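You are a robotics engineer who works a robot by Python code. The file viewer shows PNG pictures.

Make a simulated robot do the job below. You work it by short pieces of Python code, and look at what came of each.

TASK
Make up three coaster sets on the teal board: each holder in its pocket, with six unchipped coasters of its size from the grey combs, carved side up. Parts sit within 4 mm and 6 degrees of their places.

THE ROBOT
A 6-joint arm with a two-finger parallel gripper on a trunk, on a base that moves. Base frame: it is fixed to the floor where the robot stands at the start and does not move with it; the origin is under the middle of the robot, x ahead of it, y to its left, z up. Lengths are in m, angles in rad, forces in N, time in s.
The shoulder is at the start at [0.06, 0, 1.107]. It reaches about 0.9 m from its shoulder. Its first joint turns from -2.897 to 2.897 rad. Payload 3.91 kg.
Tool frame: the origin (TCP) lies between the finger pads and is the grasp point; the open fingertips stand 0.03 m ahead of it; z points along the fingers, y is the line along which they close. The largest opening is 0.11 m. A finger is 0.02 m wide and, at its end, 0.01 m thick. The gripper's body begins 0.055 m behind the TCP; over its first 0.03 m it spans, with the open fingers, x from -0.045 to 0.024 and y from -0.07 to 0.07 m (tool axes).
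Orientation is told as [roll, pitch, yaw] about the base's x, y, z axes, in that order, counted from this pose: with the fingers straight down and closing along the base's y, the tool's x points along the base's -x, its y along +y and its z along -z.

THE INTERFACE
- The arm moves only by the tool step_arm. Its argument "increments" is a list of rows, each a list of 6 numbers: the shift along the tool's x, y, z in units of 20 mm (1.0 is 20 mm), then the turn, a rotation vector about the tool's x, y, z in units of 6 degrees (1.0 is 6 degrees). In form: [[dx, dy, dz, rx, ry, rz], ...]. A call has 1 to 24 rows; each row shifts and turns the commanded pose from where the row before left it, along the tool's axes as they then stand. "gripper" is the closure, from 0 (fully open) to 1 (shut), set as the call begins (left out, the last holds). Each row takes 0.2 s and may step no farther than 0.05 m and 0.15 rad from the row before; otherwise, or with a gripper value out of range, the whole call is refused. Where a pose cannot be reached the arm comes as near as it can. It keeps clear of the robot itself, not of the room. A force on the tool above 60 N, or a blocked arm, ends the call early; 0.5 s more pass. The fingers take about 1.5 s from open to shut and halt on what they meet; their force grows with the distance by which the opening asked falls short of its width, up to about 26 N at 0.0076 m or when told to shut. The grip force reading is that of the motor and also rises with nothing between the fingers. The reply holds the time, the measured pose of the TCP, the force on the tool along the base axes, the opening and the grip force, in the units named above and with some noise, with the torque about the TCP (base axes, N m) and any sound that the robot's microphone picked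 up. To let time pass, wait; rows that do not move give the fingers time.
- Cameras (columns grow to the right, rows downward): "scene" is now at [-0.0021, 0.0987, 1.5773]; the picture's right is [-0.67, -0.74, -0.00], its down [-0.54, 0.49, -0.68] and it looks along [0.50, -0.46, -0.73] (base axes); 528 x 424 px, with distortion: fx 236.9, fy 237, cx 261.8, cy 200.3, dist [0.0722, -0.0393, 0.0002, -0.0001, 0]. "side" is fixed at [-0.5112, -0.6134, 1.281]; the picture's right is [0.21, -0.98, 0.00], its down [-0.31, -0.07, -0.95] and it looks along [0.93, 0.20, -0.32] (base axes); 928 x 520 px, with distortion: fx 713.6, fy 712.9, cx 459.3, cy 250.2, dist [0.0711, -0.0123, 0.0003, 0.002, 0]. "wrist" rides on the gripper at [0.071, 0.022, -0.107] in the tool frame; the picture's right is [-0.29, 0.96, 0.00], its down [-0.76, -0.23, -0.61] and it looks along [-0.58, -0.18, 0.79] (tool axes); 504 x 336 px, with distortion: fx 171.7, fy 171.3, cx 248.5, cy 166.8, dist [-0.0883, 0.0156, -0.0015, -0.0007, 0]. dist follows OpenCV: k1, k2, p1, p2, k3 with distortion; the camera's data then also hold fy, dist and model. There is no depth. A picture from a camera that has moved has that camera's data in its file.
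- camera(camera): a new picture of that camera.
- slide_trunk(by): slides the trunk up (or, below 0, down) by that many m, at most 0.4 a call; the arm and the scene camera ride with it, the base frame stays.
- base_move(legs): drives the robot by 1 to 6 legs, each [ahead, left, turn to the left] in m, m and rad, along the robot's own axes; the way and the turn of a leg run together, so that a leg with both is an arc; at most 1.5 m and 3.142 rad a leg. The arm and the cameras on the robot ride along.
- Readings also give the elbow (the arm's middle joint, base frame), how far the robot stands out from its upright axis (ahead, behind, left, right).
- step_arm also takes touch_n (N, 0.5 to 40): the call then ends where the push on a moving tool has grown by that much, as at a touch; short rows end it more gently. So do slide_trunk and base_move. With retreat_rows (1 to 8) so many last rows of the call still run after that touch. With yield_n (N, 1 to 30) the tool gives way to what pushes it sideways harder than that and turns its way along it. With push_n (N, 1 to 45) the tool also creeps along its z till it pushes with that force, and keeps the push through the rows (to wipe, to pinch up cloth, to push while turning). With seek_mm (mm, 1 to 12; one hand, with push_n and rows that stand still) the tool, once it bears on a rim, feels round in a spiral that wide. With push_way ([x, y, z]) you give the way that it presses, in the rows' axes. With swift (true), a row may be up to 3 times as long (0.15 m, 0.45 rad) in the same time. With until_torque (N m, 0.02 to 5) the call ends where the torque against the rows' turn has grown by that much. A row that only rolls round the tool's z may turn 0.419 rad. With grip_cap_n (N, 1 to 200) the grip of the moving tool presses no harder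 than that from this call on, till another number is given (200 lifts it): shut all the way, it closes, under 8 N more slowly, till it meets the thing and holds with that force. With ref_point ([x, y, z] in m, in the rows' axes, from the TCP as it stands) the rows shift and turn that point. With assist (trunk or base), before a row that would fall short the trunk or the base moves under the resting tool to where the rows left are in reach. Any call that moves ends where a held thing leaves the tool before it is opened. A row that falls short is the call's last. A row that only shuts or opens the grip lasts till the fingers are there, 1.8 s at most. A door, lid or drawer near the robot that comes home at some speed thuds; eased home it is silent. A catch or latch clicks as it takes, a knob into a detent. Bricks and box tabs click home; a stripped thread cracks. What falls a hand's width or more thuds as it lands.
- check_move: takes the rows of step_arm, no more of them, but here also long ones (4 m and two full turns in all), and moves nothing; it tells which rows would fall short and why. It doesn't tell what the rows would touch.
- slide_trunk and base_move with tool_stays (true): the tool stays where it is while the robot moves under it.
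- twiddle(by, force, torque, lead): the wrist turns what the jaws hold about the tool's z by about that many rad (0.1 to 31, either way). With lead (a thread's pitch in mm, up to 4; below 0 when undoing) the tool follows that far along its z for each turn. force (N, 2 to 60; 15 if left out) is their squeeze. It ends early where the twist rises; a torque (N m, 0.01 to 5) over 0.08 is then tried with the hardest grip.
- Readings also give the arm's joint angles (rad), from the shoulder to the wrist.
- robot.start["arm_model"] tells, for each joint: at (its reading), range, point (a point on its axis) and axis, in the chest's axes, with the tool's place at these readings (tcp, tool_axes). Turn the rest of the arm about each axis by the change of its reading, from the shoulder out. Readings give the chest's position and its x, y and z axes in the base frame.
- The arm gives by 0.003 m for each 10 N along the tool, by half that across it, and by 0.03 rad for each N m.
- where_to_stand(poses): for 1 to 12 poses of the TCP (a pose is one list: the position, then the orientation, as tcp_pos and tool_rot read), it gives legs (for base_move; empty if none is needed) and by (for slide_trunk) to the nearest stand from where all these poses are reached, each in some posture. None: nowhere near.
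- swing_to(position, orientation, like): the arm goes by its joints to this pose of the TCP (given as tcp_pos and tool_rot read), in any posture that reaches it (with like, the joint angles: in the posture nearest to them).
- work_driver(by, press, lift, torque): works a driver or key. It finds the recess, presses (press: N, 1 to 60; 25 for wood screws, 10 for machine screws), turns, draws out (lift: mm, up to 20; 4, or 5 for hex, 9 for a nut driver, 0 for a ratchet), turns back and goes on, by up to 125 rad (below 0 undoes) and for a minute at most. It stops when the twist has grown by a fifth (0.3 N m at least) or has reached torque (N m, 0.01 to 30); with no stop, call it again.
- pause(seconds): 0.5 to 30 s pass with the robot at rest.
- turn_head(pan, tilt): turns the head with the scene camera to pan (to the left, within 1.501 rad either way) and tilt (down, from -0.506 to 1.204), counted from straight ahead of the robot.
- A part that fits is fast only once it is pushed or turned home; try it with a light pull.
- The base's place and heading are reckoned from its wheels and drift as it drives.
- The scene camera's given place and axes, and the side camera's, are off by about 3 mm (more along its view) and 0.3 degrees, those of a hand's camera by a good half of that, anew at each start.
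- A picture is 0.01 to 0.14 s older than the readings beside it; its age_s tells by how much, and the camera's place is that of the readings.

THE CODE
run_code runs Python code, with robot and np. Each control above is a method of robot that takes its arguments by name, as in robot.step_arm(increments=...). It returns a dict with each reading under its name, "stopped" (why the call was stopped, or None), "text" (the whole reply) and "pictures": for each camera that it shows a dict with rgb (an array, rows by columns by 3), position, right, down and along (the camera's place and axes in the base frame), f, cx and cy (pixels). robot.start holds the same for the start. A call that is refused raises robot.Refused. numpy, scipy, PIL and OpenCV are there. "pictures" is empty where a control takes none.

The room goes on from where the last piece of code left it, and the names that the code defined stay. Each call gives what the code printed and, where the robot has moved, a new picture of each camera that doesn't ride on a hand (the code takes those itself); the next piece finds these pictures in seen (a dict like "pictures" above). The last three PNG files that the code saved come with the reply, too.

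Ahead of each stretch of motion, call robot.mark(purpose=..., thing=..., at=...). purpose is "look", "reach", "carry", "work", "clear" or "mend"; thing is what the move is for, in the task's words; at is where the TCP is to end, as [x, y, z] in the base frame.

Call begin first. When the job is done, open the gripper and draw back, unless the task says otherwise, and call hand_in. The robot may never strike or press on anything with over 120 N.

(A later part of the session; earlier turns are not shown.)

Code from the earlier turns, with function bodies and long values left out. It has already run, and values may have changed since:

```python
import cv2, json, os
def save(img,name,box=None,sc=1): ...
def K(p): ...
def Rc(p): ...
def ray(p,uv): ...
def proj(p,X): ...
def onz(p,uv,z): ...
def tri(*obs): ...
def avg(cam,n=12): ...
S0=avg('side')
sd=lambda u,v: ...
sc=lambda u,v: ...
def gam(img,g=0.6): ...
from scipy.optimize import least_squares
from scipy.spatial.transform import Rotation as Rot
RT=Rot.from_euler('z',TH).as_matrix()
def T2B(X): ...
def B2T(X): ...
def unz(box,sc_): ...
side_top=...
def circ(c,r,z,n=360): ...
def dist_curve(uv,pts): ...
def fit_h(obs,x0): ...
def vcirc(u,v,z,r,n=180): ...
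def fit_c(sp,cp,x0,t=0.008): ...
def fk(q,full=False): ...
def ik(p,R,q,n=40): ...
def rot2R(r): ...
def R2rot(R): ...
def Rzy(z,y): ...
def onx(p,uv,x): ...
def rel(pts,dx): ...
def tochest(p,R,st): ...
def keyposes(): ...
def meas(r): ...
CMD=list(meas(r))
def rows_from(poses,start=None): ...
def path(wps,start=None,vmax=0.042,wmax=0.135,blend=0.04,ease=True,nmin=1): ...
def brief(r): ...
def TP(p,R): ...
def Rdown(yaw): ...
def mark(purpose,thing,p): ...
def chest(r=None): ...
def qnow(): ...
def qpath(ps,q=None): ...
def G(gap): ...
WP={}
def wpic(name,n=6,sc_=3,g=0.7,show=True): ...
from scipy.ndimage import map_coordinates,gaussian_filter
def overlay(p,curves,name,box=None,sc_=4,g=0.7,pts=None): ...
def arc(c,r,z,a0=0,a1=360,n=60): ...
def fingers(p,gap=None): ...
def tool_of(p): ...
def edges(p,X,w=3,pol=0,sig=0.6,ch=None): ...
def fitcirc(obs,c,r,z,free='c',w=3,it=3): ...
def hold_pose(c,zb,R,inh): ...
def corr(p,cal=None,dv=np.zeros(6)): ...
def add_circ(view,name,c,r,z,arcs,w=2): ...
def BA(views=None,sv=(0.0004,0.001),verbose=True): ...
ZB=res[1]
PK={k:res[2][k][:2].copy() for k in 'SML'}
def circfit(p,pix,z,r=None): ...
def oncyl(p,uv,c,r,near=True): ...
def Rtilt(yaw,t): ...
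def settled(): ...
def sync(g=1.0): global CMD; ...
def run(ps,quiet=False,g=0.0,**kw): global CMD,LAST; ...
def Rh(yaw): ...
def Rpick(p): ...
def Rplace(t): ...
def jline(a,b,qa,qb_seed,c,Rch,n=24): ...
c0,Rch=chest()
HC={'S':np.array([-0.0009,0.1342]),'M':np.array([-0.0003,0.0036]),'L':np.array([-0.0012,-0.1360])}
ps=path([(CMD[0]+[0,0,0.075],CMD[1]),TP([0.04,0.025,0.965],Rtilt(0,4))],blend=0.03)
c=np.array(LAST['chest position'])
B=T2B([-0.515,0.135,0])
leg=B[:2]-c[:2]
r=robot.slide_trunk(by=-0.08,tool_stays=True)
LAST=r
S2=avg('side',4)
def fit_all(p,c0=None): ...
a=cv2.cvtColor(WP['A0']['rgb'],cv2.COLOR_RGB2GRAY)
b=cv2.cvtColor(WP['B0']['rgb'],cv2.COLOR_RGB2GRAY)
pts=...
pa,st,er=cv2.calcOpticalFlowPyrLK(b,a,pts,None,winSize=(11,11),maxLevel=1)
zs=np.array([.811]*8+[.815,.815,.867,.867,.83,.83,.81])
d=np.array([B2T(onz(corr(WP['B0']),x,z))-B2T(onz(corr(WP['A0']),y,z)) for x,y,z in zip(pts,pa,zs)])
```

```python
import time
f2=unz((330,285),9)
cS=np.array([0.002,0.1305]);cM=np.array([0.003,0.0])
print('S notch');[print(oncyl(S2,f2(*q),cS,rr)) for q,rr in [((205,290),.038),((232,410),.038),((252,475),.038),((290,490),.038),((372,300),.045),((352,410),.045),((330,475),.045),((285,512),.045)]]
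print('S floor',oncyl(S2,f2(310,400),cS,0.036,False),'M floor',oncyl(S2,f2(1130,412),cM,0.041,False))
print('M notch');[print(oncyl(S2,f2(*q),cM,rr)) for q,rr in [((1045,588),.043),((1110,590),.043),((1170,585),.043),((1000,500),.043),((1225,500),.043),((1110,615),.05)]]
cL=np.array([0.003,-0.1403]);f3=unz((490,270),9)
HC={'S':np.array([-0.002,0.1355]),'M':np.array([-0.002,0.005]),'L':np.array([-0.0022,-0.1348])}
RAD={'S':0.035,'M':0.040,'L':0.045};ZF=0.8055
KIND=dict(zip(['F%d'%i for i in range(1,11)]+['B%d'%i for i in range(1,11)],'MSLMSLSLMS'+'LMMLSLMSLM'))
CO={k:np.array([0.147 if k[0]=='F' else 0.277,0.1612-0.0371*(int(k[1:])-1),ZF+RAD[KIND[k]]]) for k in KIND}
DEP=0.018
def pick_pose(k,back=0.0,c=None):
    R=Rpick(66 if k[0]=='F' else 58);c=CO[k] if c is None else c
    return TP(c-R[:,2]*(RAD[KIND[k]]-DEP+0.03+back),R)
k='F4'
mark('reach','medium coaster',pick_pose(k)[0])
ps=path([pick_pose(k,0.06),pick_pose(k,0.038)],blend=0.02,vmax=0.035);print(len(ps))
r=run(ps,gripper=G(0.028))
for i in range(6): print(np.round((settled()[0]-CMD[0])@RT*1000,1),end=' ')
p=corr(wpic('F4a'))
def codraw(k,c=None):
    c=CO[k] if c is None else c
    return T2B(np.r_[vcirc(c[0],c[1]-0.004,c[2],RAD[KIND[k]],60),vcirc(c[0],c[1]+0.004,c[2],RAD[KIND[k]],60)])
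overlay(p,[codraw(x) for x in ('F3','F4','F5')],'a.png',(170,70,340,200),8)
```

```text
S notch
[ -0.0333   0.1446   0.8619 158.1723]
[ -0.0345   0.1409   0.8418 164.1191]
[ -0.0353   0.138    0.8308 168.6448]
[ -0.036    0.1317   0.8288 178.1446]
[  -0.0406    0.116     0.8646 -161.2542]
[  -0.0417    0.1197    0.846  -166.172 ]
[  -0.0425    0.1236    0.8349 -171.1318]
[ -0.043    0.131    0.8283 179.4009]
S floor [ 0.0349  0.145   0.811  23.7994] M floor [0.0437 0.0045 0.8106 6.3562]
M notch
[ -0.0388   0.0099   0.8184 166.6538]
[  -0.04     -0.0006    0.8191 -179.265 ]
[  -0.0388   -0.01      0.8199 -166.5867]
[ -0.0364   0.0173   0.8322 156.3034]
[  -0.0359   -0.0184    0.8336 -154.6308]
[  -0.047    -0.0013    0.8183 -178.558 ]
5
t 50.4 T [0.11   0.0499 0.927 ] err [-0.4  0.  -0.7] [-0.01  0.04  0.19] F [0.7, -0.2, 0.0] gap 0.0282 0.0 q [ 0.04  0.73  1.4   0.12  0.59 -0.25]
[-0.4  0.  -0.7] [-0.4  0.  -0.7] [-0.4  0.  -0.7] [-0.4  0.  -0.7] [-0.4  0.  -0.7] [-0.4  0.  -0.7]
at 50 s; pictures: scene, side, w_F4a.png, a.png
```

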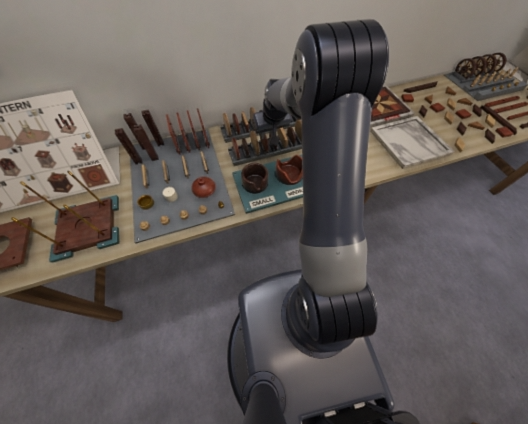

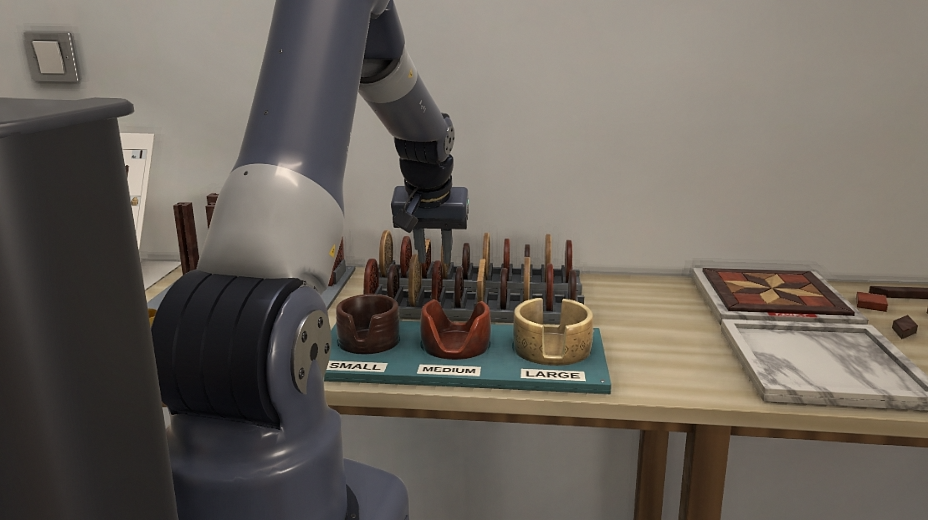

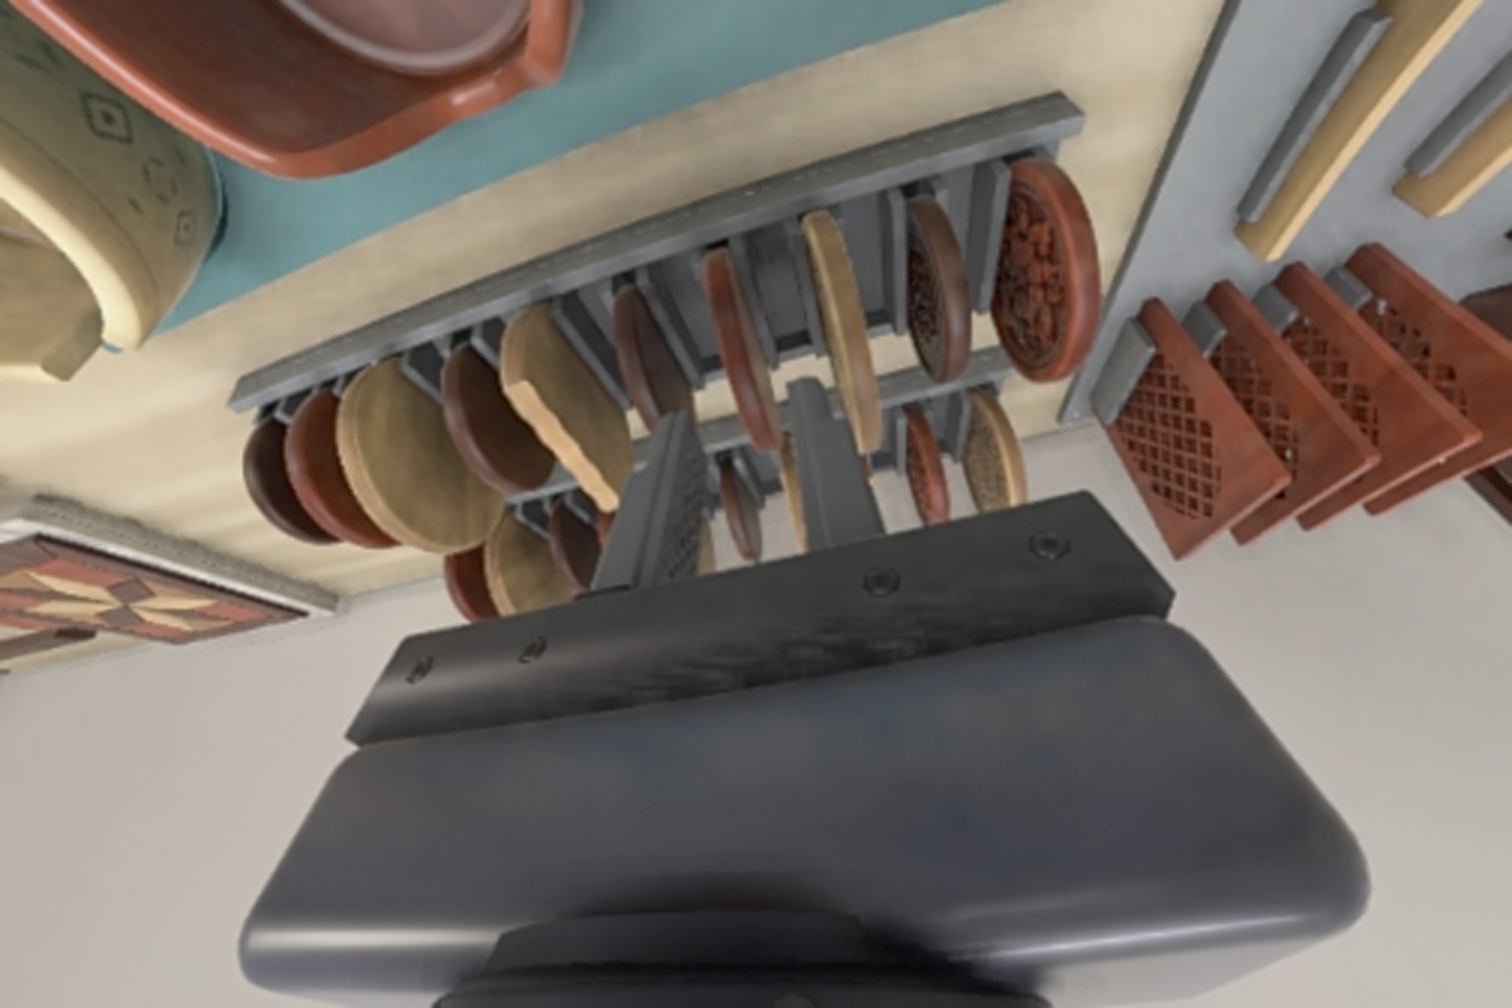

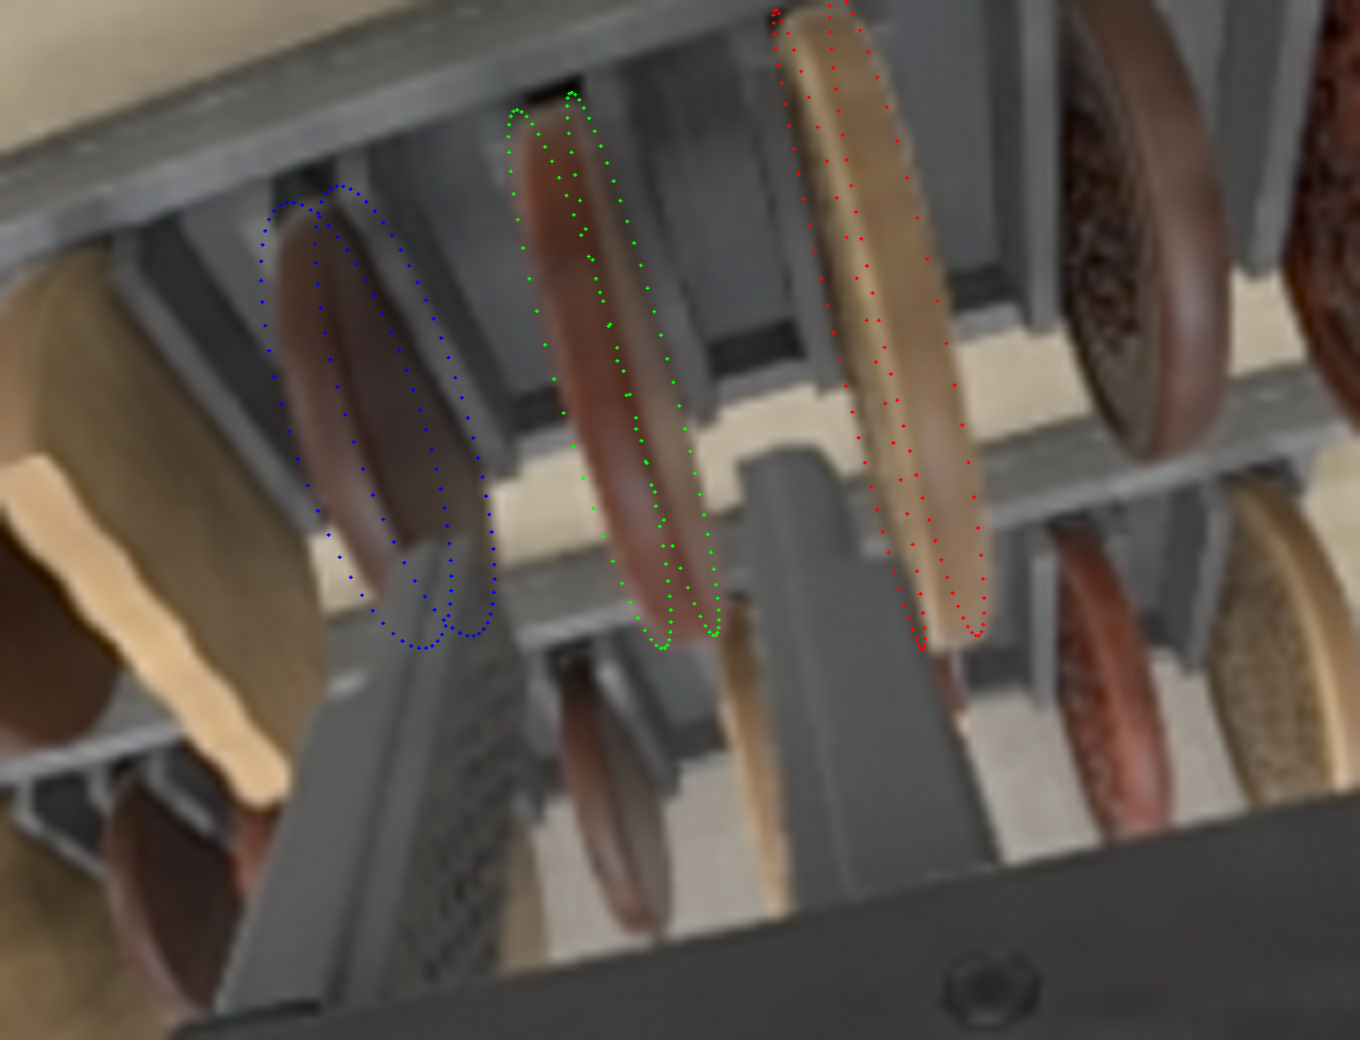

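```python
from scipy.spatial import ConvexHull
THK=0.0075
GONE=set()
def disc_pts(c,R,t,Rm=None,n=120,bev=0.0008):
    a=np.linspace(0,2*np.pi,n,endpoint=False);o=[]
    for rr,yy in ((R,t/2-bev),(R,-t/2+bev),(R-bev,t/2),(R-bev,-t/2)):
        o.append(np.c_[rr*np.cos(a),np.full(n,yy),rr*np.sin(a)])
    X=np.concatenate(o)
    return X@(RT if Rm is None else Rm).T+c
def hidden(p,X,skip=None,m=0.002):
    """X base points; hidden by hand or other coasters"""
    o=p['position'];pt,R=p['tool'];g=p['gap']/2
    hid=np.zeros(len(X),bool)
    ot=R.T@(o-pt);Xt=(X-pt)@R;d=Xt-ot
    boxes=[((-.011,s*g,-.055),(.011,s*(g+.01),.03)) for s in (1,-1)]+[((-.011,s*g,-.055),(.011,s*(g+.0145),.004)) for s in (1,-1)]+[((-.024,-.06,-.1),(.024,.06,-.055))]
    for a,b in boxes:
        lo=np.minimum(a,b)-m;hi=np.maximum(a,b)+m
        t1=(lo-ot)/d;t2=(hi-ot)/d;tn=np.minimum(t1,t2).max(1);tf=np.maximum(t1,t2).min(1)
        hid|=(tn<tf)&(tn<1)&(tf>0)
    oT=B2T(o);XT=B2T(X);d=XT-oT
    for k,c in CO.items():
        if k==skip or k in GONE: continue
        for dv in (-0.006,0,0.006):
            t=(c[1]+dv-oT[1])/d[:,1];Y=oT+t[:,None]*d
            hid|=(t>0)&(t<1)&(np.hypot(Y[:,0]-c[0],Y[:,2]-c[2])<RAD[KIND[k]]+m)
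    return hid
def sil(p,X,n=70):
    c=(X-p['position'])@Rc(p).T;xy=c[:,:2]/c[:,2:]
    h=ConvexHull(xy).vertices;P=X[np.r_[h,h[0]]];uv=proj(p,P)
    s=np.r_[0,np.cumsum(np.linalg.norm(np.diff(uv,axis=0),axis=1))];ss=np.linspace(0,s[-1],n,endpoint=False)
    return np.array([np.interp(ss,s,P[:,j]) for j in range(3)]).T,uv
def sdist(poly,pts):
    poly=poly[:-1];d=dist_curve(poly,pts)
    ins=np.array([cv2.pointPolygonTest(poly.astype(np.float32),(float(a),float(b)),False) for a,b in pts])
    return -d*np.where(ins==0,1,ins)
def prep(p):
    if 'feat' not in p:
        im=p['rgb'].astype(float);s=im.sum(2,keepdims=True)+30
        f=np.concatenate([np.log(s)*0.35,3*(im[...,:1]-im[...,2:])/s,3*(im[...,:1]-im[...,1:2])/s],2)
        p['feat']=np.stack([gaussian_filter(f[...,k],0.5) for k in range(3)],2)
    return p['feat']
def sil_edges(p,Xs,ok,w):
    F=prep(p);uv=proj(p,Xs);t=np.roll(uv,-1,0)-np.roll(uv,1,0);t/=np.linalg.norm(t,axis=1)[:,None];n=np.c_[t[:,1],-t[:,0]]
    ok=ok&(uv[:,0]>4)&(uv[:,0]<499)&(uv[:,1]>4)&(uv[:,1]<331)
    s=np.arange(-w,w+.01,0.1);Q=uv[:,None]+s[None,:,None]*n[:,None]
    V=np.stack([map_coordinates(F[...,k],[Q[...,1],Q[...,0]],order=3,mode='nearest') for k in range(3)],2)
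    g=np.linalg.norm(np.gradient(V,axis=1),axis=2)*10;i=g.argmax(1);ok=ok&(i>0)&(i<len(s)-1)&(g.max(1)>0.04)
    return Q[np.arange(len(i)),i][ok]
def fit_co(k,pics,free='uv',w=2.0,x0=None):
    x=np.r_[CO[k],RAD[KIND[k]],THK] if x0 is None else np.array(x0,float);m=np.array([ch in free for ch in 'uvzrt'])
    for it in range(3):
        E=[]
        for p in pics:
            Xs,_=sil(p,disc_pts(T2B(x[:3]),x[3],x[4]));ok=~hidden(p,Xs,k)&(B2T(Xs)[:,2]>0.827)
            e=sil_edges(p,Xs,ok,w if it==0 else 1.2)
            if len(e):E.append((p,e))
        def f(y):
            xx=x.copy();xx[m]=y;X=disc_pts(T2B(xx[:3]),xx[3],xx[4])
            return np.concatenate([sdist(sil(p,X)[1],e) for p,e in E])
        s=least_squares(f,x[m],loss='soft_l1',f_scale=0.3,x_scale=0.001,diff_step=None);x[m]=s.x
    return x,round(float(np.median(np.abs(s.fun))),2),len(s.fun)
P1=corr(WP['F4a']);P0_=corr(WP['B0'])
for k in ['F1','F2','F3','F4','F5','F7','F8','F9','F10']:
    print(k,KIND[k],fit_co(k,[P1,P0_],'uvzr'))
```

```text
F1 M (array([0.1457, 0.1609, 0.8481, 0.0383, 0.0075]), 0.12, 58)
F2 S (array([0.1408, 0.1224, 0.8486, 0.032 , 0.0075]), 0.18, 55)
F3 L (array([0.1434, 0.0866, 0.8595, 0.0473, 0.0075]), 0.3, 64)
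F4 M (array([0.1447, 0.051 , 0.8498, 0.0375, 0.0075]), 0.23, 75)
F5 S (array([0.1466, 0.0142, 0.8455, 0.0341, 0.0075]), 0.19, 51)
F7 S (array([ 0.1502, -0.064 ,  0.84  ,  0.0334,  0.0075]), 0.22, 57)
F8 L (array([ 0.1309, -0.078 ,  0.8676,  0.0407,  0.0075]), 0.13, 44)
F9 M (array([ 0.0562, -0.0054,  0.9384,  0.0151,  0.0075]), 0.3, 65)
F10 S (array([ 0.1472, -0.1727,  0.842 ,  0.0325,  0.0075]), 0.1, 35)
at 50 s; pictures: none, as the robot has not moved
```

```python
for k in side_top:
    u=0.149 if k[0]=='F' else 0.279
    d=RT.T@ray(S0,side_top[k]);o=B2T(S0['position']);R_=RAD[KIND[k]]-0.001
    # centre height so that the ray is tangent
    sl=d[2]/d[0];zc=o[2]+sl*(u-o[0])-R_*np.hypot(1,sl);vv=o[1]+d[1]/d[0]*(u+0.015-o[0])
    print(k,KIND[k],round(zc-R_,4),round(vv,4),round(vv-(0.157-0.0371*(int(k[1:])-1)),4),end=' | ')
print()
for R_off in (0,-0.001,-0.002):
  print(R_off)
  for k in ['F1','F2','F3','F4','F5','F7','F8']:
    R_=RAD[KIND[k]]+R_off;top=0.8042+2*RAD[KIND[k]]
    print('  ',k,fit_co(k,[P1],'uv',x0=np.r_[CO[k][:2],top-R_,R_,THK]))
```

```text
F1 M 0.8063 0.1574 0.0004 | F2 S 0.8061 0.1205 0.0006 | F3 L 0.807 0.0813 -0.0015 | F4 M 0.8063 0.0462 0.0005 | F5 S 0.8074 0.0088 0.0002 | F7 S 0.8075 -0.0655 0.0001 | F8 L 0.8076 -0.1028 -0.0001 | F9 M 0.8072 -0.14 -0.0002 | F10 S 0.808 -0.1774 -0.0005 | B1 L 0.8066 0.1571 0.0001 | B2 M 0.8068 0.1204 0.0005 | B4 L 0.8067 0.0457 0.0 | B5 S 0.8065 0.0087 0.0001 | B6 L 0.8067 -0.0284 0.0001 | B7 M 0.807 -0.0655 0.0001 | B8 S 0.8074 -0.103 -0.0003 | B9 L 0.8076 -0.1397 0.0001 | B10 M 0.8077 -0.1773 -0.0004 | 
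0
   F1 (array([0.1491, 0.1627, 0.8442, 0.04  , 0.0075]), 0.21, 45)
   F2 (array([0.1488, 0.1253, 0.8392, 0.035 , 0.0075]), 0.3, 44)
   F3 (array([0.1523, 0.0886, 0.8492, 0.045 , 0.0075]), 0.26, 34)
   F4 (array([0.1483, 0.0504, 0.8442, 0.04  , 0.0075]), 0.29, 38)
   F5 (array([0.1531, 0.011 , 0.8392, 0.035 , 0.0075]), 0.52, 20)
   F7 (array([ 0.1486, -0.0627,  0.8392,  0.035 ,  0.0075]), 0.23, 31)
   F8 (array([ 0.1487, -0.1007,  0.8492,  0.045 ,  0.0075]), 0.29, 35)
-0.001
   F1 (array([0.1486, 0.1627, 0.8452, 0.039 , 0.0075]), 0.1, 46)
   F2 (array([0.1488, 0.1253, 0.8402, 0.034 , 0.0075]), 0.19, 45)
   F3 (array([0.1511, 0.0885, 0.8502, 0.044 , 0.0075]), 0.31, 36)
   F4 (array([0.1487, 0.0504, 0.8452, 0.039 , 0.0075]), 0.3, 39)
   F5 (array([0.1516, 0.0111, 0.8402, 0.034 , 0.0075]), 0.56, 22)
   F7 (array([ 0.1503, -0.0633,  0.8402,  0.034 ,  0.0075]), 0.15, 32)
   F8 (array([ 0.1483, -0.101 ,  0.8502,  0.044 ,  0.0075]), 0.1, 29)
-0.002
   F1 (array([0.1479, 0.1626, 0.8462, 0.038 , 0.0075]), 0.2, 47)
   F2 (array([0.1483, 0.1253, 0.8412, 0.033 , 0.0075]), 0.25, 46)
   F3 (array([0.1474, 0.0882, 0.8512, 0.043 , 0.0075]), 0.32, 35)
   F4 (array([0.1483, 0.0503, 0.8462, 0.038 , 0.0075]), 0.29, 41)
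   F5 (array([0.1494, 0.0118, 0.8412, 0.033 , 0.0075]), 0.54, 25)
   F7 (array([ 0.1494, -0.0631,  0.8412,  0.033 ,  0.0075]), 0.18, 33)
   F8 (array([ 0.1471, -0.1005,  0.8512,  0.043 ,  0.0075]), 0.19, 33)
at 50 s; pictures: none, as the robot has not moved
```

```python
RAD={'S':0.034,'M':0.039,'L':0.044};ZF=0.8062
CO={k:np.array([0.1487 if k[0]=='F' else 0.2787,0.1622-0.0373*(int(k[1:])-1),ZF+RAD[KIND[k]]]) for k in KIND}
NAME={'S':'small coaster','M':'medium coaster','L':'large coaster'}
k='F4'
def grasp(k):
    global INH
    g=pick_pose(k);mark('reach',NAME[KIND[k]],g[0])
    run(path([g],vmax=0.018))
    r=run([tuple(CMD)],gripper=1.0)
    p=corr(wpic(k+'b',n=3,show=False));pt,R=p['tool']
    INH=R.T@(T2B(CO[k])-pt);print('in hand',INH);INH[1]=0
    return p
p=grasp(k)
overlay(p,[T2B(np.r_[vcirc(CO[k][0],CO[k][1]-.00375,CO[k][2],RAD[KIND[k]],60),vcirc(CO[k][0],CO[k][1]+.00375,CO[k][2],RAD[KIND[k]],60)]),fingers(p)],'a.png',(190,70,320,200),8)
```

```text
t 52.3 T [0.1252 0.0497 0.891 ] err [-2.8 -0.6 -0.8] [ 0.02 -0.02  0.17] F [-0.2, -0.4, 0.7] gap 0.0282 0.0 q [ 0.03  0.83  1.36  0.13  0.55 -0.25]
t 53.1 T [0.1262 0.0514 0.8927] err [-1.8  1.1  0.9] [0.07 0.02 0.21] F [0.3, 1.0, 2.0] gap 0.0079 25.5 q [ 0.03  0.83  1.35  0.13  0.55 -0.25]
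  >> ['mean force: [0.05, -0.2, 0.12]']
in hand [-0.0008 -0.0006  0.0527]
at 53 s; pictures: scene, side, a.png
```

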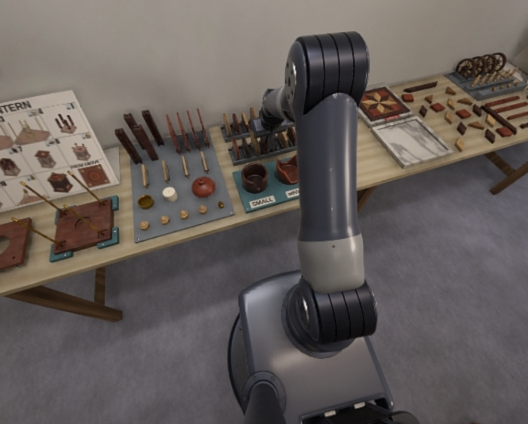

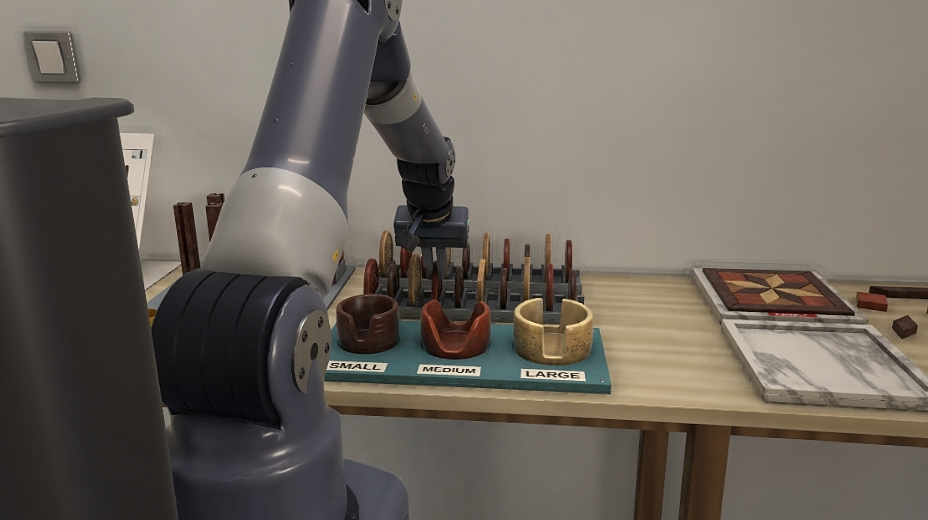

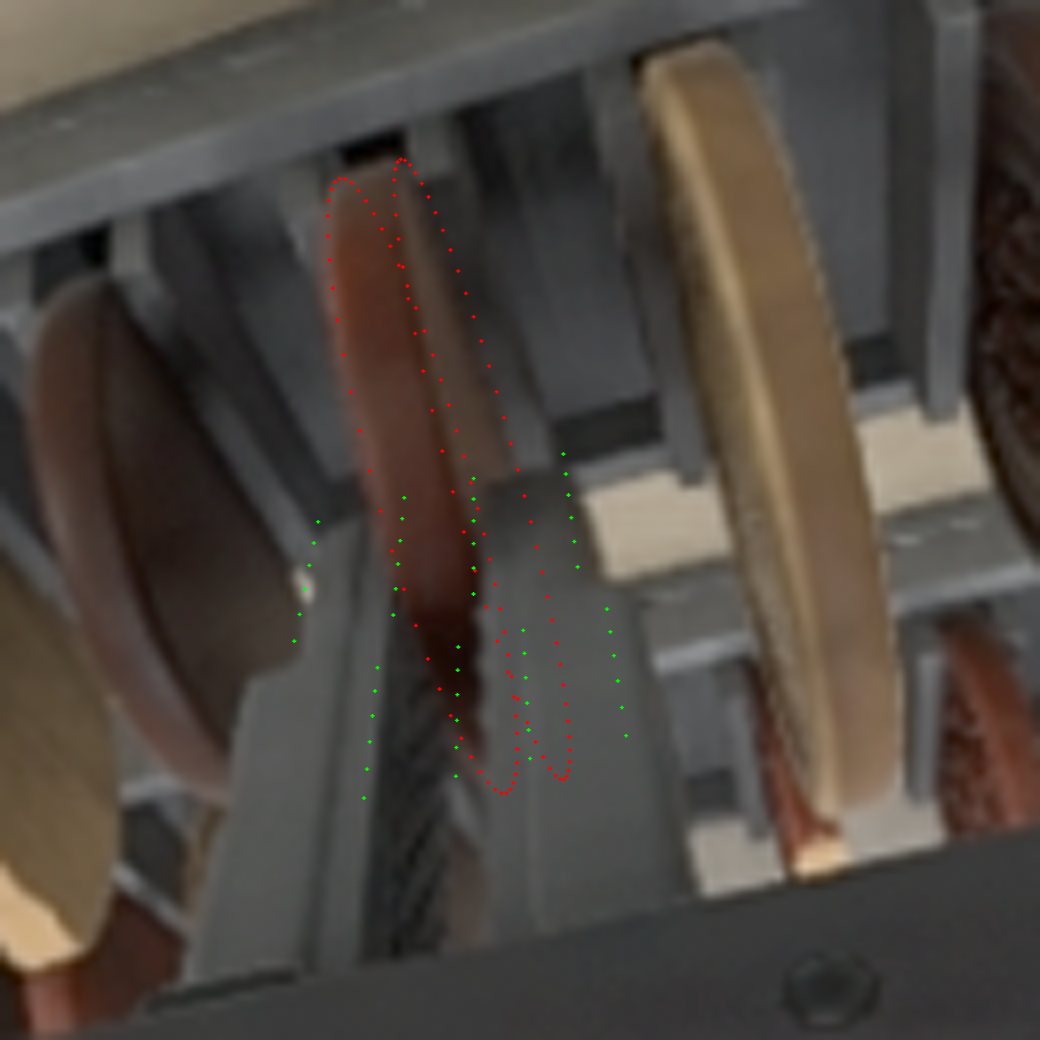

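```python
from scipy.ndimage import gaussian_filter1d
FLOOR=0.812;RIM=0.867
RO={'S':0.045,'M':0.05,'L':0.055}
def hand_pts(gap,held=None,inh=None):
    g=gap/2;o=[]
    for s in (1,-1):
        for x in (-.01,.01):
            o+=[[x,s*y,z] for y in (g,g+.01) for z in (0.03,0.015)]+[[x,s*(g+.0145),z] for z in (0.003,-0.02,-0.05)]
    o+=[[x,y,z] for x in (-.024,0,.024) for y in np.linspace(-.06,.06,7) for z in (-.055,-.1)]
    o+=[[-.045,y,-.08] for y in (-.04,0,.04)]
    o+=[[0.078+0.03*a,0.028+0.03*b,-0.115+0.03*c] for a,b,c in [(1,0,0),(0,1,0),(0,-1,0),(0,0,1),(.7,0,.7),(.7,.7,0),(0,.7,.7),(.58,.58,.58),(.58,-.58,.58),(-.7,0,.7)]]
    o=np.array(o)
    if held:
        a=np.linspace(0,2*np.pi,24,endpoint=False);R_=RAD[held]
        o=np.r_[o,np.concatenate([np.c_[R_*np.cos(a),np.full(24,y),R_*np.sin(a)]+inh for y in (-.004,.004)])]
    return o
def clearance(P,pts,skip=None,skipH=None):
    X=B2T(pts@P[1].T+P[0]);out={}
    def box(lo,hi): return np.linalg.norm(np.maximum(0,np.maximum(np.array(lo)-X,X-np.array(hi))),axis=1).min()
    out['table']=box((-0.127,-2,0.7),(0.4,2,0.799));out['board']=box((-0.105,-0.21,0.7),(0.07,0.2,0.8113));out['lantern']=box((-0.1,0.22,0.7),(0.35,0.7,0.95));out['wall']=box((0.343,-2,0),(1,2,2))
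    for k,c in CO.items():
        if k==skip or k in GONE: continue
        out[k]=np.hypot(np.maximum(0,np.hypot(X[:,0]-c[0],X[:,2]-c[2])-RAD[KIND[k]]),np.maximum(0,np.abs(X[:,1]-c[1])-0.004)).min()
    for k,c in HC.items():
        if k==skipH: continue
        out['h'+k]=np.hypot(np.maximum(0,np.hypot(*(X[:,:2]-c).T)-RO[k]),np.maximum(0,X[:,2]-RIM)).min()
    k=min(out,key=out.get);return k,round(float(out[k])*1000)
def ik_pos(target,ref,q):
    q=q.copy()
    for i in range(30):
        pp,RR,pts,axs=fk(q,True);x=pp+RR@ref;e=target-x
        if np.linalg.norm(e)<1e-6:break
        J=np.cross(axs[:3],x-pts[:3]).T;dq=J.T@np.linalg.solve(J@J.T+1e-6*np.eye(3),e);q[:3]+=dq*min(1,0.3/np.abs(dq).max())
    return q
def hybrid(way,ref,Ra,Rb,qa,qb_seed,s1,s2,vmax=0.04,wmax=0.135,sig=0.035,maxrows=24,first=0.6):
    """way: list of (s, base point for ref); orientation Ra till s1, Rb from s2; wrist joints blended between"""
    c,Rch=chest();N=161;ss=np.linspace(0,1,N)
    P=np.array([np.interp(ss,[w[0] for w in way],[w[1][j] for w in way]) for j in range(3)]).T
    def sm(X,sg):
        h=int(4*sg*N);Xp=np.r_[2*X[0]-X[h:0:-1],X,2*X[-1]-X[-2:-h-2:-1]];return gaussian_filter1d(Xp,sg*N,axis=0)[h:-h]
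    P=sm(P,sig);Pc=(P-c)@Rch;Rac=Rch.T@Ra;Rbc=Rch.T@Rb
    i1=int(round(s1*(N-1)));i2=int(round(s2*(N-1)));Q=np.zeros((N,6));q=np.array(qa,float)
    for i in range(i1+1): q,e=ik(Pc[i]-Rac@ref,Rac,q,60);Q[i]=q;assert e<1e-3
    q=np.array(qb_seed,float)
    for i in range(N-1,i2-1,-1): q,e=ik(Pc[i]-Rbc@ref,Rbc,q,100);Q[i]=q;assert e<1e-3
    for i in range(i1+1,i2):
        t=(i-i1)/(i2-i1);Q[i]=Q[i1]*(1-t)+Q[i2]*t
    Q[:,3:]=sm(Q[:,3:],0.02)
    for i in range(N): Q[i]=ik_pos(Pc[i],ref,Q[i])
    F=[fk(q) for q in Q]
    L=np.r_[0,np.cumsum([max(np.linalg.norm(b[0]-a[0])/vmax,Rot.from_matrix(a[1].T@b[1]).magnitude()/wmax) for a,b in zip(F[:-1],F[1:])])]
    n=int(np.ceil(L[-1]+(1-first)+0.55));w=np.ones(n);w[0]=first;w[-1]=0.45
    t=np.cumsum(w)/w.sum()*L[-1];x=np.interp(t,L,np.arange(N))
    Qr=np.array([np.interp(x,np.arange(N),Q[:,j]) for j in range(6)]).T
    ps=[(c+Rch@p,Rch@R) for p,R in map(fk,Qr)];ps[-1]=(way[-1][1]-Rb@ref,Rb)
    return ps,Qr
def place_center(kd,n,th,du=0.0,gap=0.0):
    t=np.radians(th);R_=RAD[kd];zs=FLOOR+0.008*n
    return np.array([HC[kd][0]+du+R_*(1-np.cos(t))+0.004*np.sin(t),HC[kd][1],zs+gap+R_*np.sin(t)+0.004*np.cos(t)])
def plan_carry(k,th,du=0.0):
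    kd=KIND[k];c0=B2T(CMD[0]+CMD[1]@INH);cp=place_center(kd,0,th,du);cp[2]+=RIM+0.010-FLOOR
    top=0.894+RAD[kd]+0.016
    c2=np.r_[c0[0]-0.012,c0[1],top];c3=np.r_[cp[0]+0.015,cp[1]+0.1*(c0[1]-cp[1]),max(cp[2]+0.04,0.945)]
    way=[(0,c0),(0.07,c0+[0,0,0.035]),(0.2,c2),(0.5,(c2*0.55+c3*0.45)*[1,1,0]+[0,0,top+0.006]),(0.86,c3),(1,cp)]
    ps,Q=hybrid([(s,T2B(x)) for s,x in way],INH,CMD[1],RT@Rplace(th),qnow(),[0.4,0.8,2.1,-0.4,-1.1,-1.5],0.16,0.97)
    pts=hand_pts(0.008,kd,INH);cl=[clearance(P,pts,k) for P in ps]
    return ps,Q,cl
ps,Q,cl=plan_carry('F4',22,-0.001)
print(len(ps));
for P,q,c_ in zip(ps,Q,cl):print(B2T(P[0]+P[1]@INH),np.round(q,2),c_)
rw=np.array(rows_from(ps));print(np.linalg.norm(rw[:,:3],axis=1).max()*.02,np.linalg.norm(rw[:,3:],axis=1).max()*np.radians(6),robot.check_move(increments=rw.tolist())['text'])
```

```text
16
[0.1496 0.0503 0.8679] [ 0.03  0.79  1.34  0.11  0.6  -0.23] ('F3', 19)
[0.1451 0.0503 0.9075] [ 0.03  0.71  1.33  0.1   0.68 -0.22] ('F5', 29)
[0.1378 0.0496 0.9395] [ 0.03  0.63  1.38  0.07  0.66 -0.26] ('F3', 32)
[0.1302 0.0476 0.9488] [ 0.02  0.58  1.47  0.03  0.56 -0.34] ('F3', 40)
[0.1208 0.0445 0.9509] [ 0.02  0.54  1.56 -0.01  0.45 -0.41] ('F3', 45)
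[0.1112 0.0413 0.9519] [ 0.02  0.5   1.64 -0.06  0.34 -0.49] ('F5', 49)
[0.1014 0.038  0.953 ] [ 0.03  0.47  1.73 -0.1   0.22 -0.57] ('F5', 52)
[0.0913 0.0346 0.954 ] [ 0.04  0.44  1.8  -0.15  0.11 -0.66] ('F6', 54)
[0.0809 0.0312 0.9542] [ 0.06  0.43  1.88 -0.2  -0.01 -0.74] ('F6', 56)
[0.0699 0.0275 0.953 ] [ 0.09  0.42  1.95 -0.24 -0.14 -0.83] ('F6', 59)
[0.0583 0.0236 0.9513] [ 0.12  0.41  2.02 -0.3  -0.27 -0.92] ('hM', 60)
[0.046  0.0195 0.9494] [ 0.16  0.42  2.09 -0.35 -0.41 -1.02] ('hM', 59)
[0.0327 0.015  0.9474] [ 0.22  0.44  2.15 -0.41 -0.56 -1.13] ('hM', 58)
[0.0187 0.0103 0.9418] [ 0.29  0.48  2.21 -0.48 -0.73 -1.25] ('hM', 55)
[0.0064 0.0065 0.912 ] [ 0.37  0.63  2.23 -0.56 -0.94 -1.4 ] ('hM', 26)
[0.0013 0.005  0.8953] [ 0.4   0.7   2.24 -0.57 -1.01 -1.45] ('hM', 10)
0.03984900517999684 0.13457734161459423 every row is in reach
at 53 s; pictures: scene, side
```

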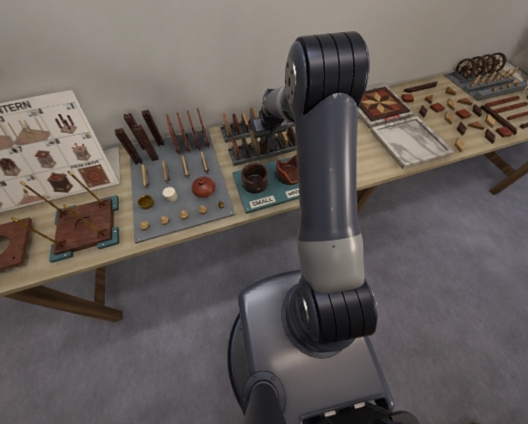

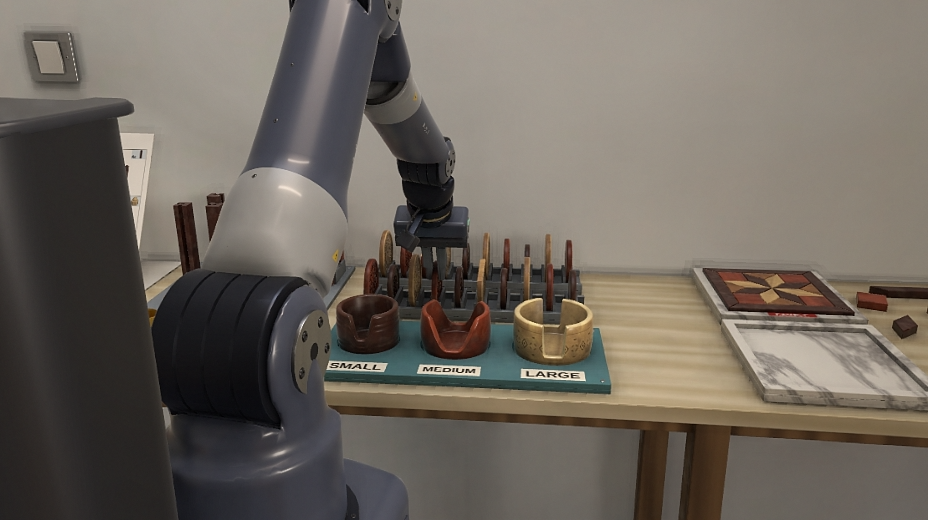

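```python
_hy=hybrid
def hybrid(*a,**kw):
    best=None;f0=kw.pop('first',0.6)
    for df in (0,0.12,-0.12,0.24):
        ps,Q=_hy(*a,first=f0+df,**kw);j=Q[:,4];m=np.abs(np.r_[j,(j[1:]+j[:-1])/2]).min()
        if best is None or m>best[0]:best=(m,ps,Q)
        if m>0.021:break
    return best[1],best[2]
def carry(k,n,th,du=0.0,minc=8):
    kd=KIND[k];ps,Q,cl=plan_carry(k,th,du)
    print(len(ps),'rows, clearance',min(cl[:-1],key=lambda x:x[1]),cl[-1],'planned q',np.round(Q[-1],2))
    assert min(c[1] for c in cl)>=minc,cl
    txt=robot.check_move(increments=rows_from(ps))['text'];assert txt.startswith('every row'),txt
    R=RT@Rplace(th);mark('carry',NAME[kd],T2B(place_center(kd,n,th,du))-R@INH)
    r=run(ps);GONE.add(k)
    return corr(wpic(k+'c',n=4,show=False))
def held_pts(p,kd,inh=None):
    inh=INH if inh is None else inh
    pt,R=p['tool'];return disc_pts(pt+R@inh,RAD[kd],0.008,R,60,0)[:120]
p=carry('F4',0,22,-0.001)
print('coaster',B2T(p['tool'][0]+p['tool'][1]@INH))
overlay(p,[held_pts(p,'M'),T2B(arc(HC['M'],0.05,0.864)),T2B(arc(HC['S'],0.045,0.864)),T2B(arc(HC['L'],0.048,0.867))],'a.png',(100,0,450,230),4.4)
```

```text
16 rows, clearance ('F3', 20) ('hM', 10) planned q [ 0.4   0.7   2.24 -0.57 -1.01 -1.45]
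t 56.8 T [-0.0499  0.005   0.9152] err [-2.4  0.8  0.1] [ 0.03 -0.13  0.12] F [0.3, 0.2, -1.1] gap 0.0079 26.1 q [ 0.39  0.7   2.24 -0.57 -1.02 -1.46]
coaster [-0.0023  0.0065  0.8954]
at 57 s; pictures: scene, side, a.png
```

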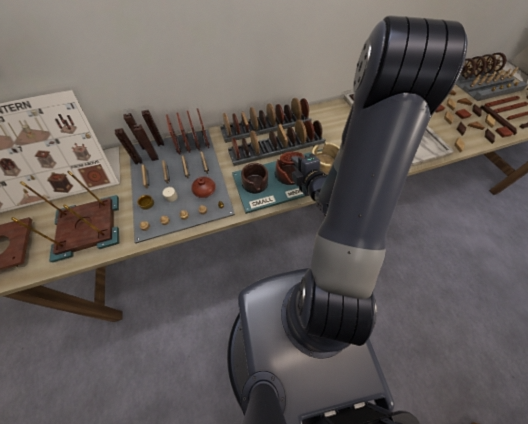

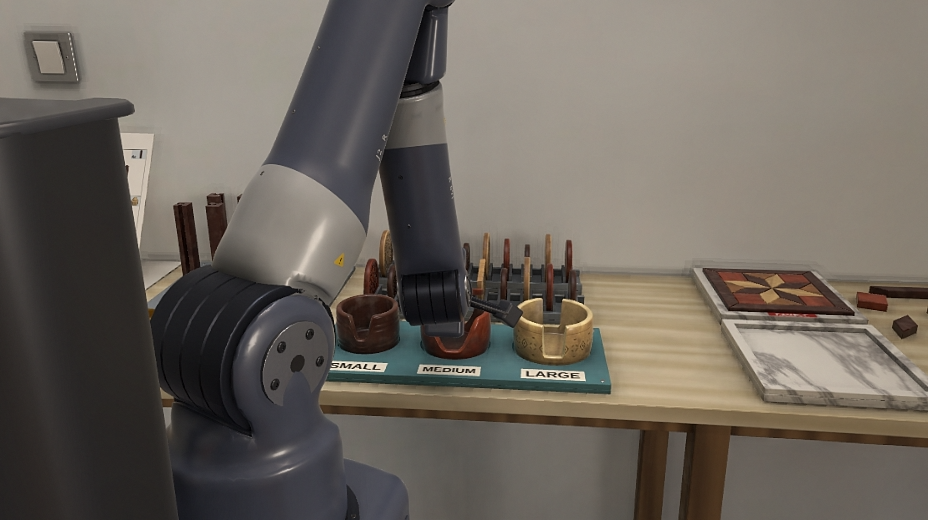

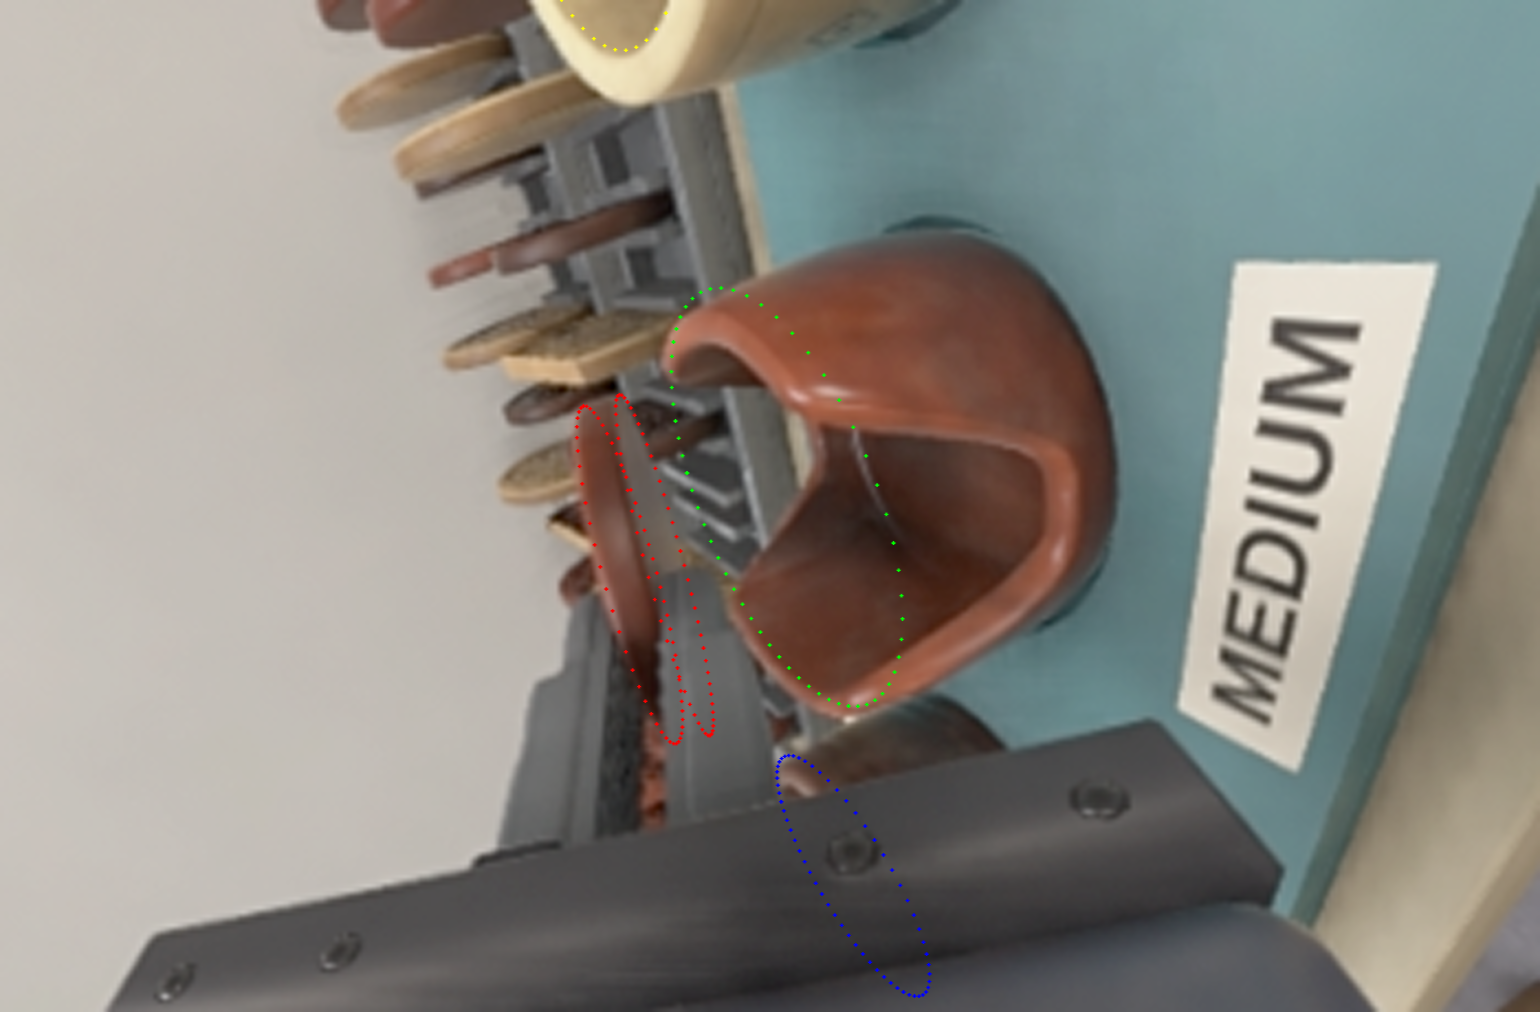

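```python
fw=unz((100,0),4.4)
print(B2T(onz(p,[fw(1235,263),fw(1438,263),fw(1300,772),fw(1178,708)],ZB)))
q=corr(WP['D2']);f_=unz((60,20),4.5);print(B2T(onz(q,[f_(465,72),f_(533,220),f_(958,66),f_(268,163),f_(348,294),f_(67,418)],ZB)))
q=corr(WP['L3']);f_=unz((80,30),4.5);print(B2T(onz(q,[f_(118,151),f_(205,284),f_(585,128)],ZB)))
LAB={'S':[-0.0935,-0.0695,0.093,0.175],'M':[-0.0935,-0.0715,-0.037,0.045],'L':[-0.0975,-0.0725,-0.177,-0.094]}
def lab_edges(k,L=None,n=14):
    u0,u1,v0,v1=LAB[k] if L is None else L;t=np.linspace(0.08,0.92,n);t2=np.linspace(0.2,0.8,6);z=ZB+0.0003
    return [np.c_[np.full(n,u0),v0+t*(v1-v0),np.full(n,z)],np.c_[np.full(n,u1),v0+t*(v1-v0),np.full(n,z)],np.c_[u0+t2*(u1-u0),np.full(6,v0),np.full(6,z)],np.c_[u0+t2*(u1-u0),np.full(6,v1),np.full(6,z)]]
def lab_obs(p,k,w,L=None):
    o=[];im=p['rgb'].astype(float);red=gaussian_filter(im[...,0],0.5)
    for j,X in enumerate(lab_edges(k,L)):
        Xb=T2B(X)
        if ((Xb-p['position'])@p['along']).min()<0.03: continue
        uv=proj(p,Xb);ax=np.array([[1,0,0],[-1,0,0],[0,1,0],[0,-1,0]][j])@RT.T*0.001
        t=np.gradient(uv,axis=0);t/=np.linalg.norm(t,axis=1)[:,None];n=np.c_[t[:,1],-t[:,0]];n*=np.sign(((proj(p,Xb+ax)-uv)*n).sum(1))[:,None]
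        cc=(Xb-p['position'])@Rc(p).T
        ok=~hidden(p,Xb)&(uv[:,0]>5)&(uv[:,0]<498)&(uv[:,1]>5)&(uv[:,1]<330)&(np.hypot(cc[:,0],cc[:,1])/cc[:,2]<1.9)
        s=np.arange(-w,w+.01,0.1);Q=uv[:,None]+s[None,:,None]*n[:,None]
        V=map_coordinates(red,[Q[...,1],Q[...,0]],order=3,mode='nearest');g=np.gradient(V,axis=1)*10;i=g.argmax(1)
        e=Q[np.arange(len(i)),i];eo=e-2.2*n
        col=np.array([map_coordinates(im[...,c_],[eo[:,1],eo[:,0]],order=1,mode='nearest') for c_ in range(3)]).T
        ok&=(i>0)&(i<len(s)-1)&(g.max(1)>15)&(col[:,1]>col[:,0]*1.12)
        if ok.sum()>1:o.append((j,e[ok]))
    return o
for k in 'SML':
    print(k)
    for nm in ['L0','L1','L2','L3','L4','D2','D3','M2','M3','A0']:
        q=corr(WP[nm]);o=lab_obs(q,k,4);v=[np.nan]*4
        for j,e in o: v[j]=np.median(B2T(onz(q,e,ZB+.0003))[:,j//2])
        if o:print('  ',nm,np.array(v))
```

```text
[[-0.0717 -0.0341  0.8113]
 [-0.0985 -0.0342  0.8113]
 [-0.0988  0.0518  0.8113]
 [-0.0718  0.052   0.8113]]
[[-0.0977  0.0908  0.8113]
 [-0.0715  0.0908  0.8113]
 [-0.0721  0.1763  0.8113]
 [-0.0977  0.0457  0.8113]
 [-0.0717  0.046   0.8113]
 [-0.0715 -0.0391  0.8113]]
[[-0.0979 -0.1779  0.8113]
 [-0.0719 -0.1778  0.8113]
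 [-0.072  -0.0922  0.8113]]
S
   L0 [    nan -0.0707  0.0913     nan]
   D2 [    nan -0.0717  0.0908  0.1763]
   D3 [    nan -0.0718  0.0918  0.1774]
   M2 [    nan -0.0711     nan     nan]
M
   L0 [-0.0973 -0.0709 -0.0386  0.0469]
   L1 [    nan -0.0721 -0.038      nan]
   L2 [    nan -0.0717 -0.0385     nan]
   L3 [    nan -0.072  -0.0373     nan]
   L4 [    nan -0.0724 -0.0378     nan]
   D2 [    nan -0.0715 -0.0394  0.046 ]
   D3 [    nan -0.0715 -0.0393  0.0468]
   M2 [    nan -0.0712 -0.0382  0.0469]
   M3 [    nan -0.0711 -0.0378     nan]
   A0 [    nan -0.0713 -0.0386     nan]
L
   L0 [-0.0973 -0.071  -0.1787 -0.093 ]
   L1 [-0.0982 -0.0721 -0.1778 -0.0925]
   L2 [-0.0978 -0.0717 -0.1783 -0.093 ]
   L3 [-0.0982 -0.0721 -0.1776 -0.0921]
   L4 [-0.0985 -0.0725 -0.1777 -0.0925]
   D2 [-0.0976 -0.0714     nan -0.094 ]
   D3 [    nan -0.0715     nan -0.0943]
   M2 [-0.0975 -0.0713 -0.1784 -0.0929]
   M3 [-0.0974 -0.0712 -0.1786 -0.0927]
   A0 [-0.0976 -0.0713 -0.1792 -0.0934]
at 57 s; pictures: none, as the robot has not moved
```

```python
LAB={'S':[-0.0978,-0.0716,0.0912,0.1766],'M':[-0.0978,-0.0716,-0.0385,0.0468],'L':[-0.0978,-0.0716,-0.1783,-0.0929]}
HC={'S':np.array([-0.0008,0.1343]),'M':np.array([-0.0008,0.0038]),'L':np.array([-0.0012,-0.1360])}
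OFF={'S':np.array([-0.0005,0.0047,0]),'M':np.array([-0.0005,0.0047,0]),'L':np.array([-0.0005,0.0047,0])}
def shifted(p,off):
    q=dict(p);q['position']=p['position']-RT@off;q['tool']=(p['tool'][0]-RT@off,p['tool'][1]);return q
def register(p,off0,keys='SML'):
    """offset: reading frame minus board frame"""
    off=np.array(off0,float)
    for w in (5,2,1.5):
        q=shifted(p,off);ob=[(k,j,e) for k in keys for j,e in lab_obs(q,k,w)]
        if not ob: return off,q,None
        def f(x):
            q=shifted(p,x);r=[(x-off0)/[0.01,0.01,0.002]]
            for k,j,e in ob:
                X=B2T(onz(q,e,ZB+.0003));dd=np.linalg.norm(T2B(X)-q['position'],axis=1)
                r.append((X[:,j//2]-LAB[k][j])/(dd**2/0.12/171*0.5))
            return np.concatenate(r)
        s=least_squares(f,off,loss='soft_l1',x_scale=0.001);off=s.x
    return off,shifted(p,off),([(k,j,len(e)) for k,j,e in ob],round(float(np.median(np.abs(s.fun))),2))
off,q,info=register(p,OFF['M']);print(off*1000,info)
print('coaster in board frame',B2T(q['tool'][0]+q['tool'][1]@INH),'wanted',place_center('M',0,22,-0.001))
def ring(kd,z=None): return T2B(np.r_[arc(HC[kd],RO[kd]-0.0035,RIM-0.0005)])
overlay(q,[held_pts(q,'M'),ring('M'),ring('S'),T2B(arc(HC['L'],0.048,0.867)),T2B(np.concatenate(lab_edges('M'))),T2B(arc(PK['M'],0.052,ZB)),T2B(arc(HC['M'],0.041,0.813))],'a.png',(150,0,450,230),5)
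```

```text
[-1.5235  3.782   1.6939] ([('M', 0, 12), ('M', 1, 13), ('M', 2, 6)], 0.11)
coaster in board frame [-0.0008  0.0027  0.8937] wanted [0.0025 0.0038 0.8303]
at 57 s; pictures: a.png
```

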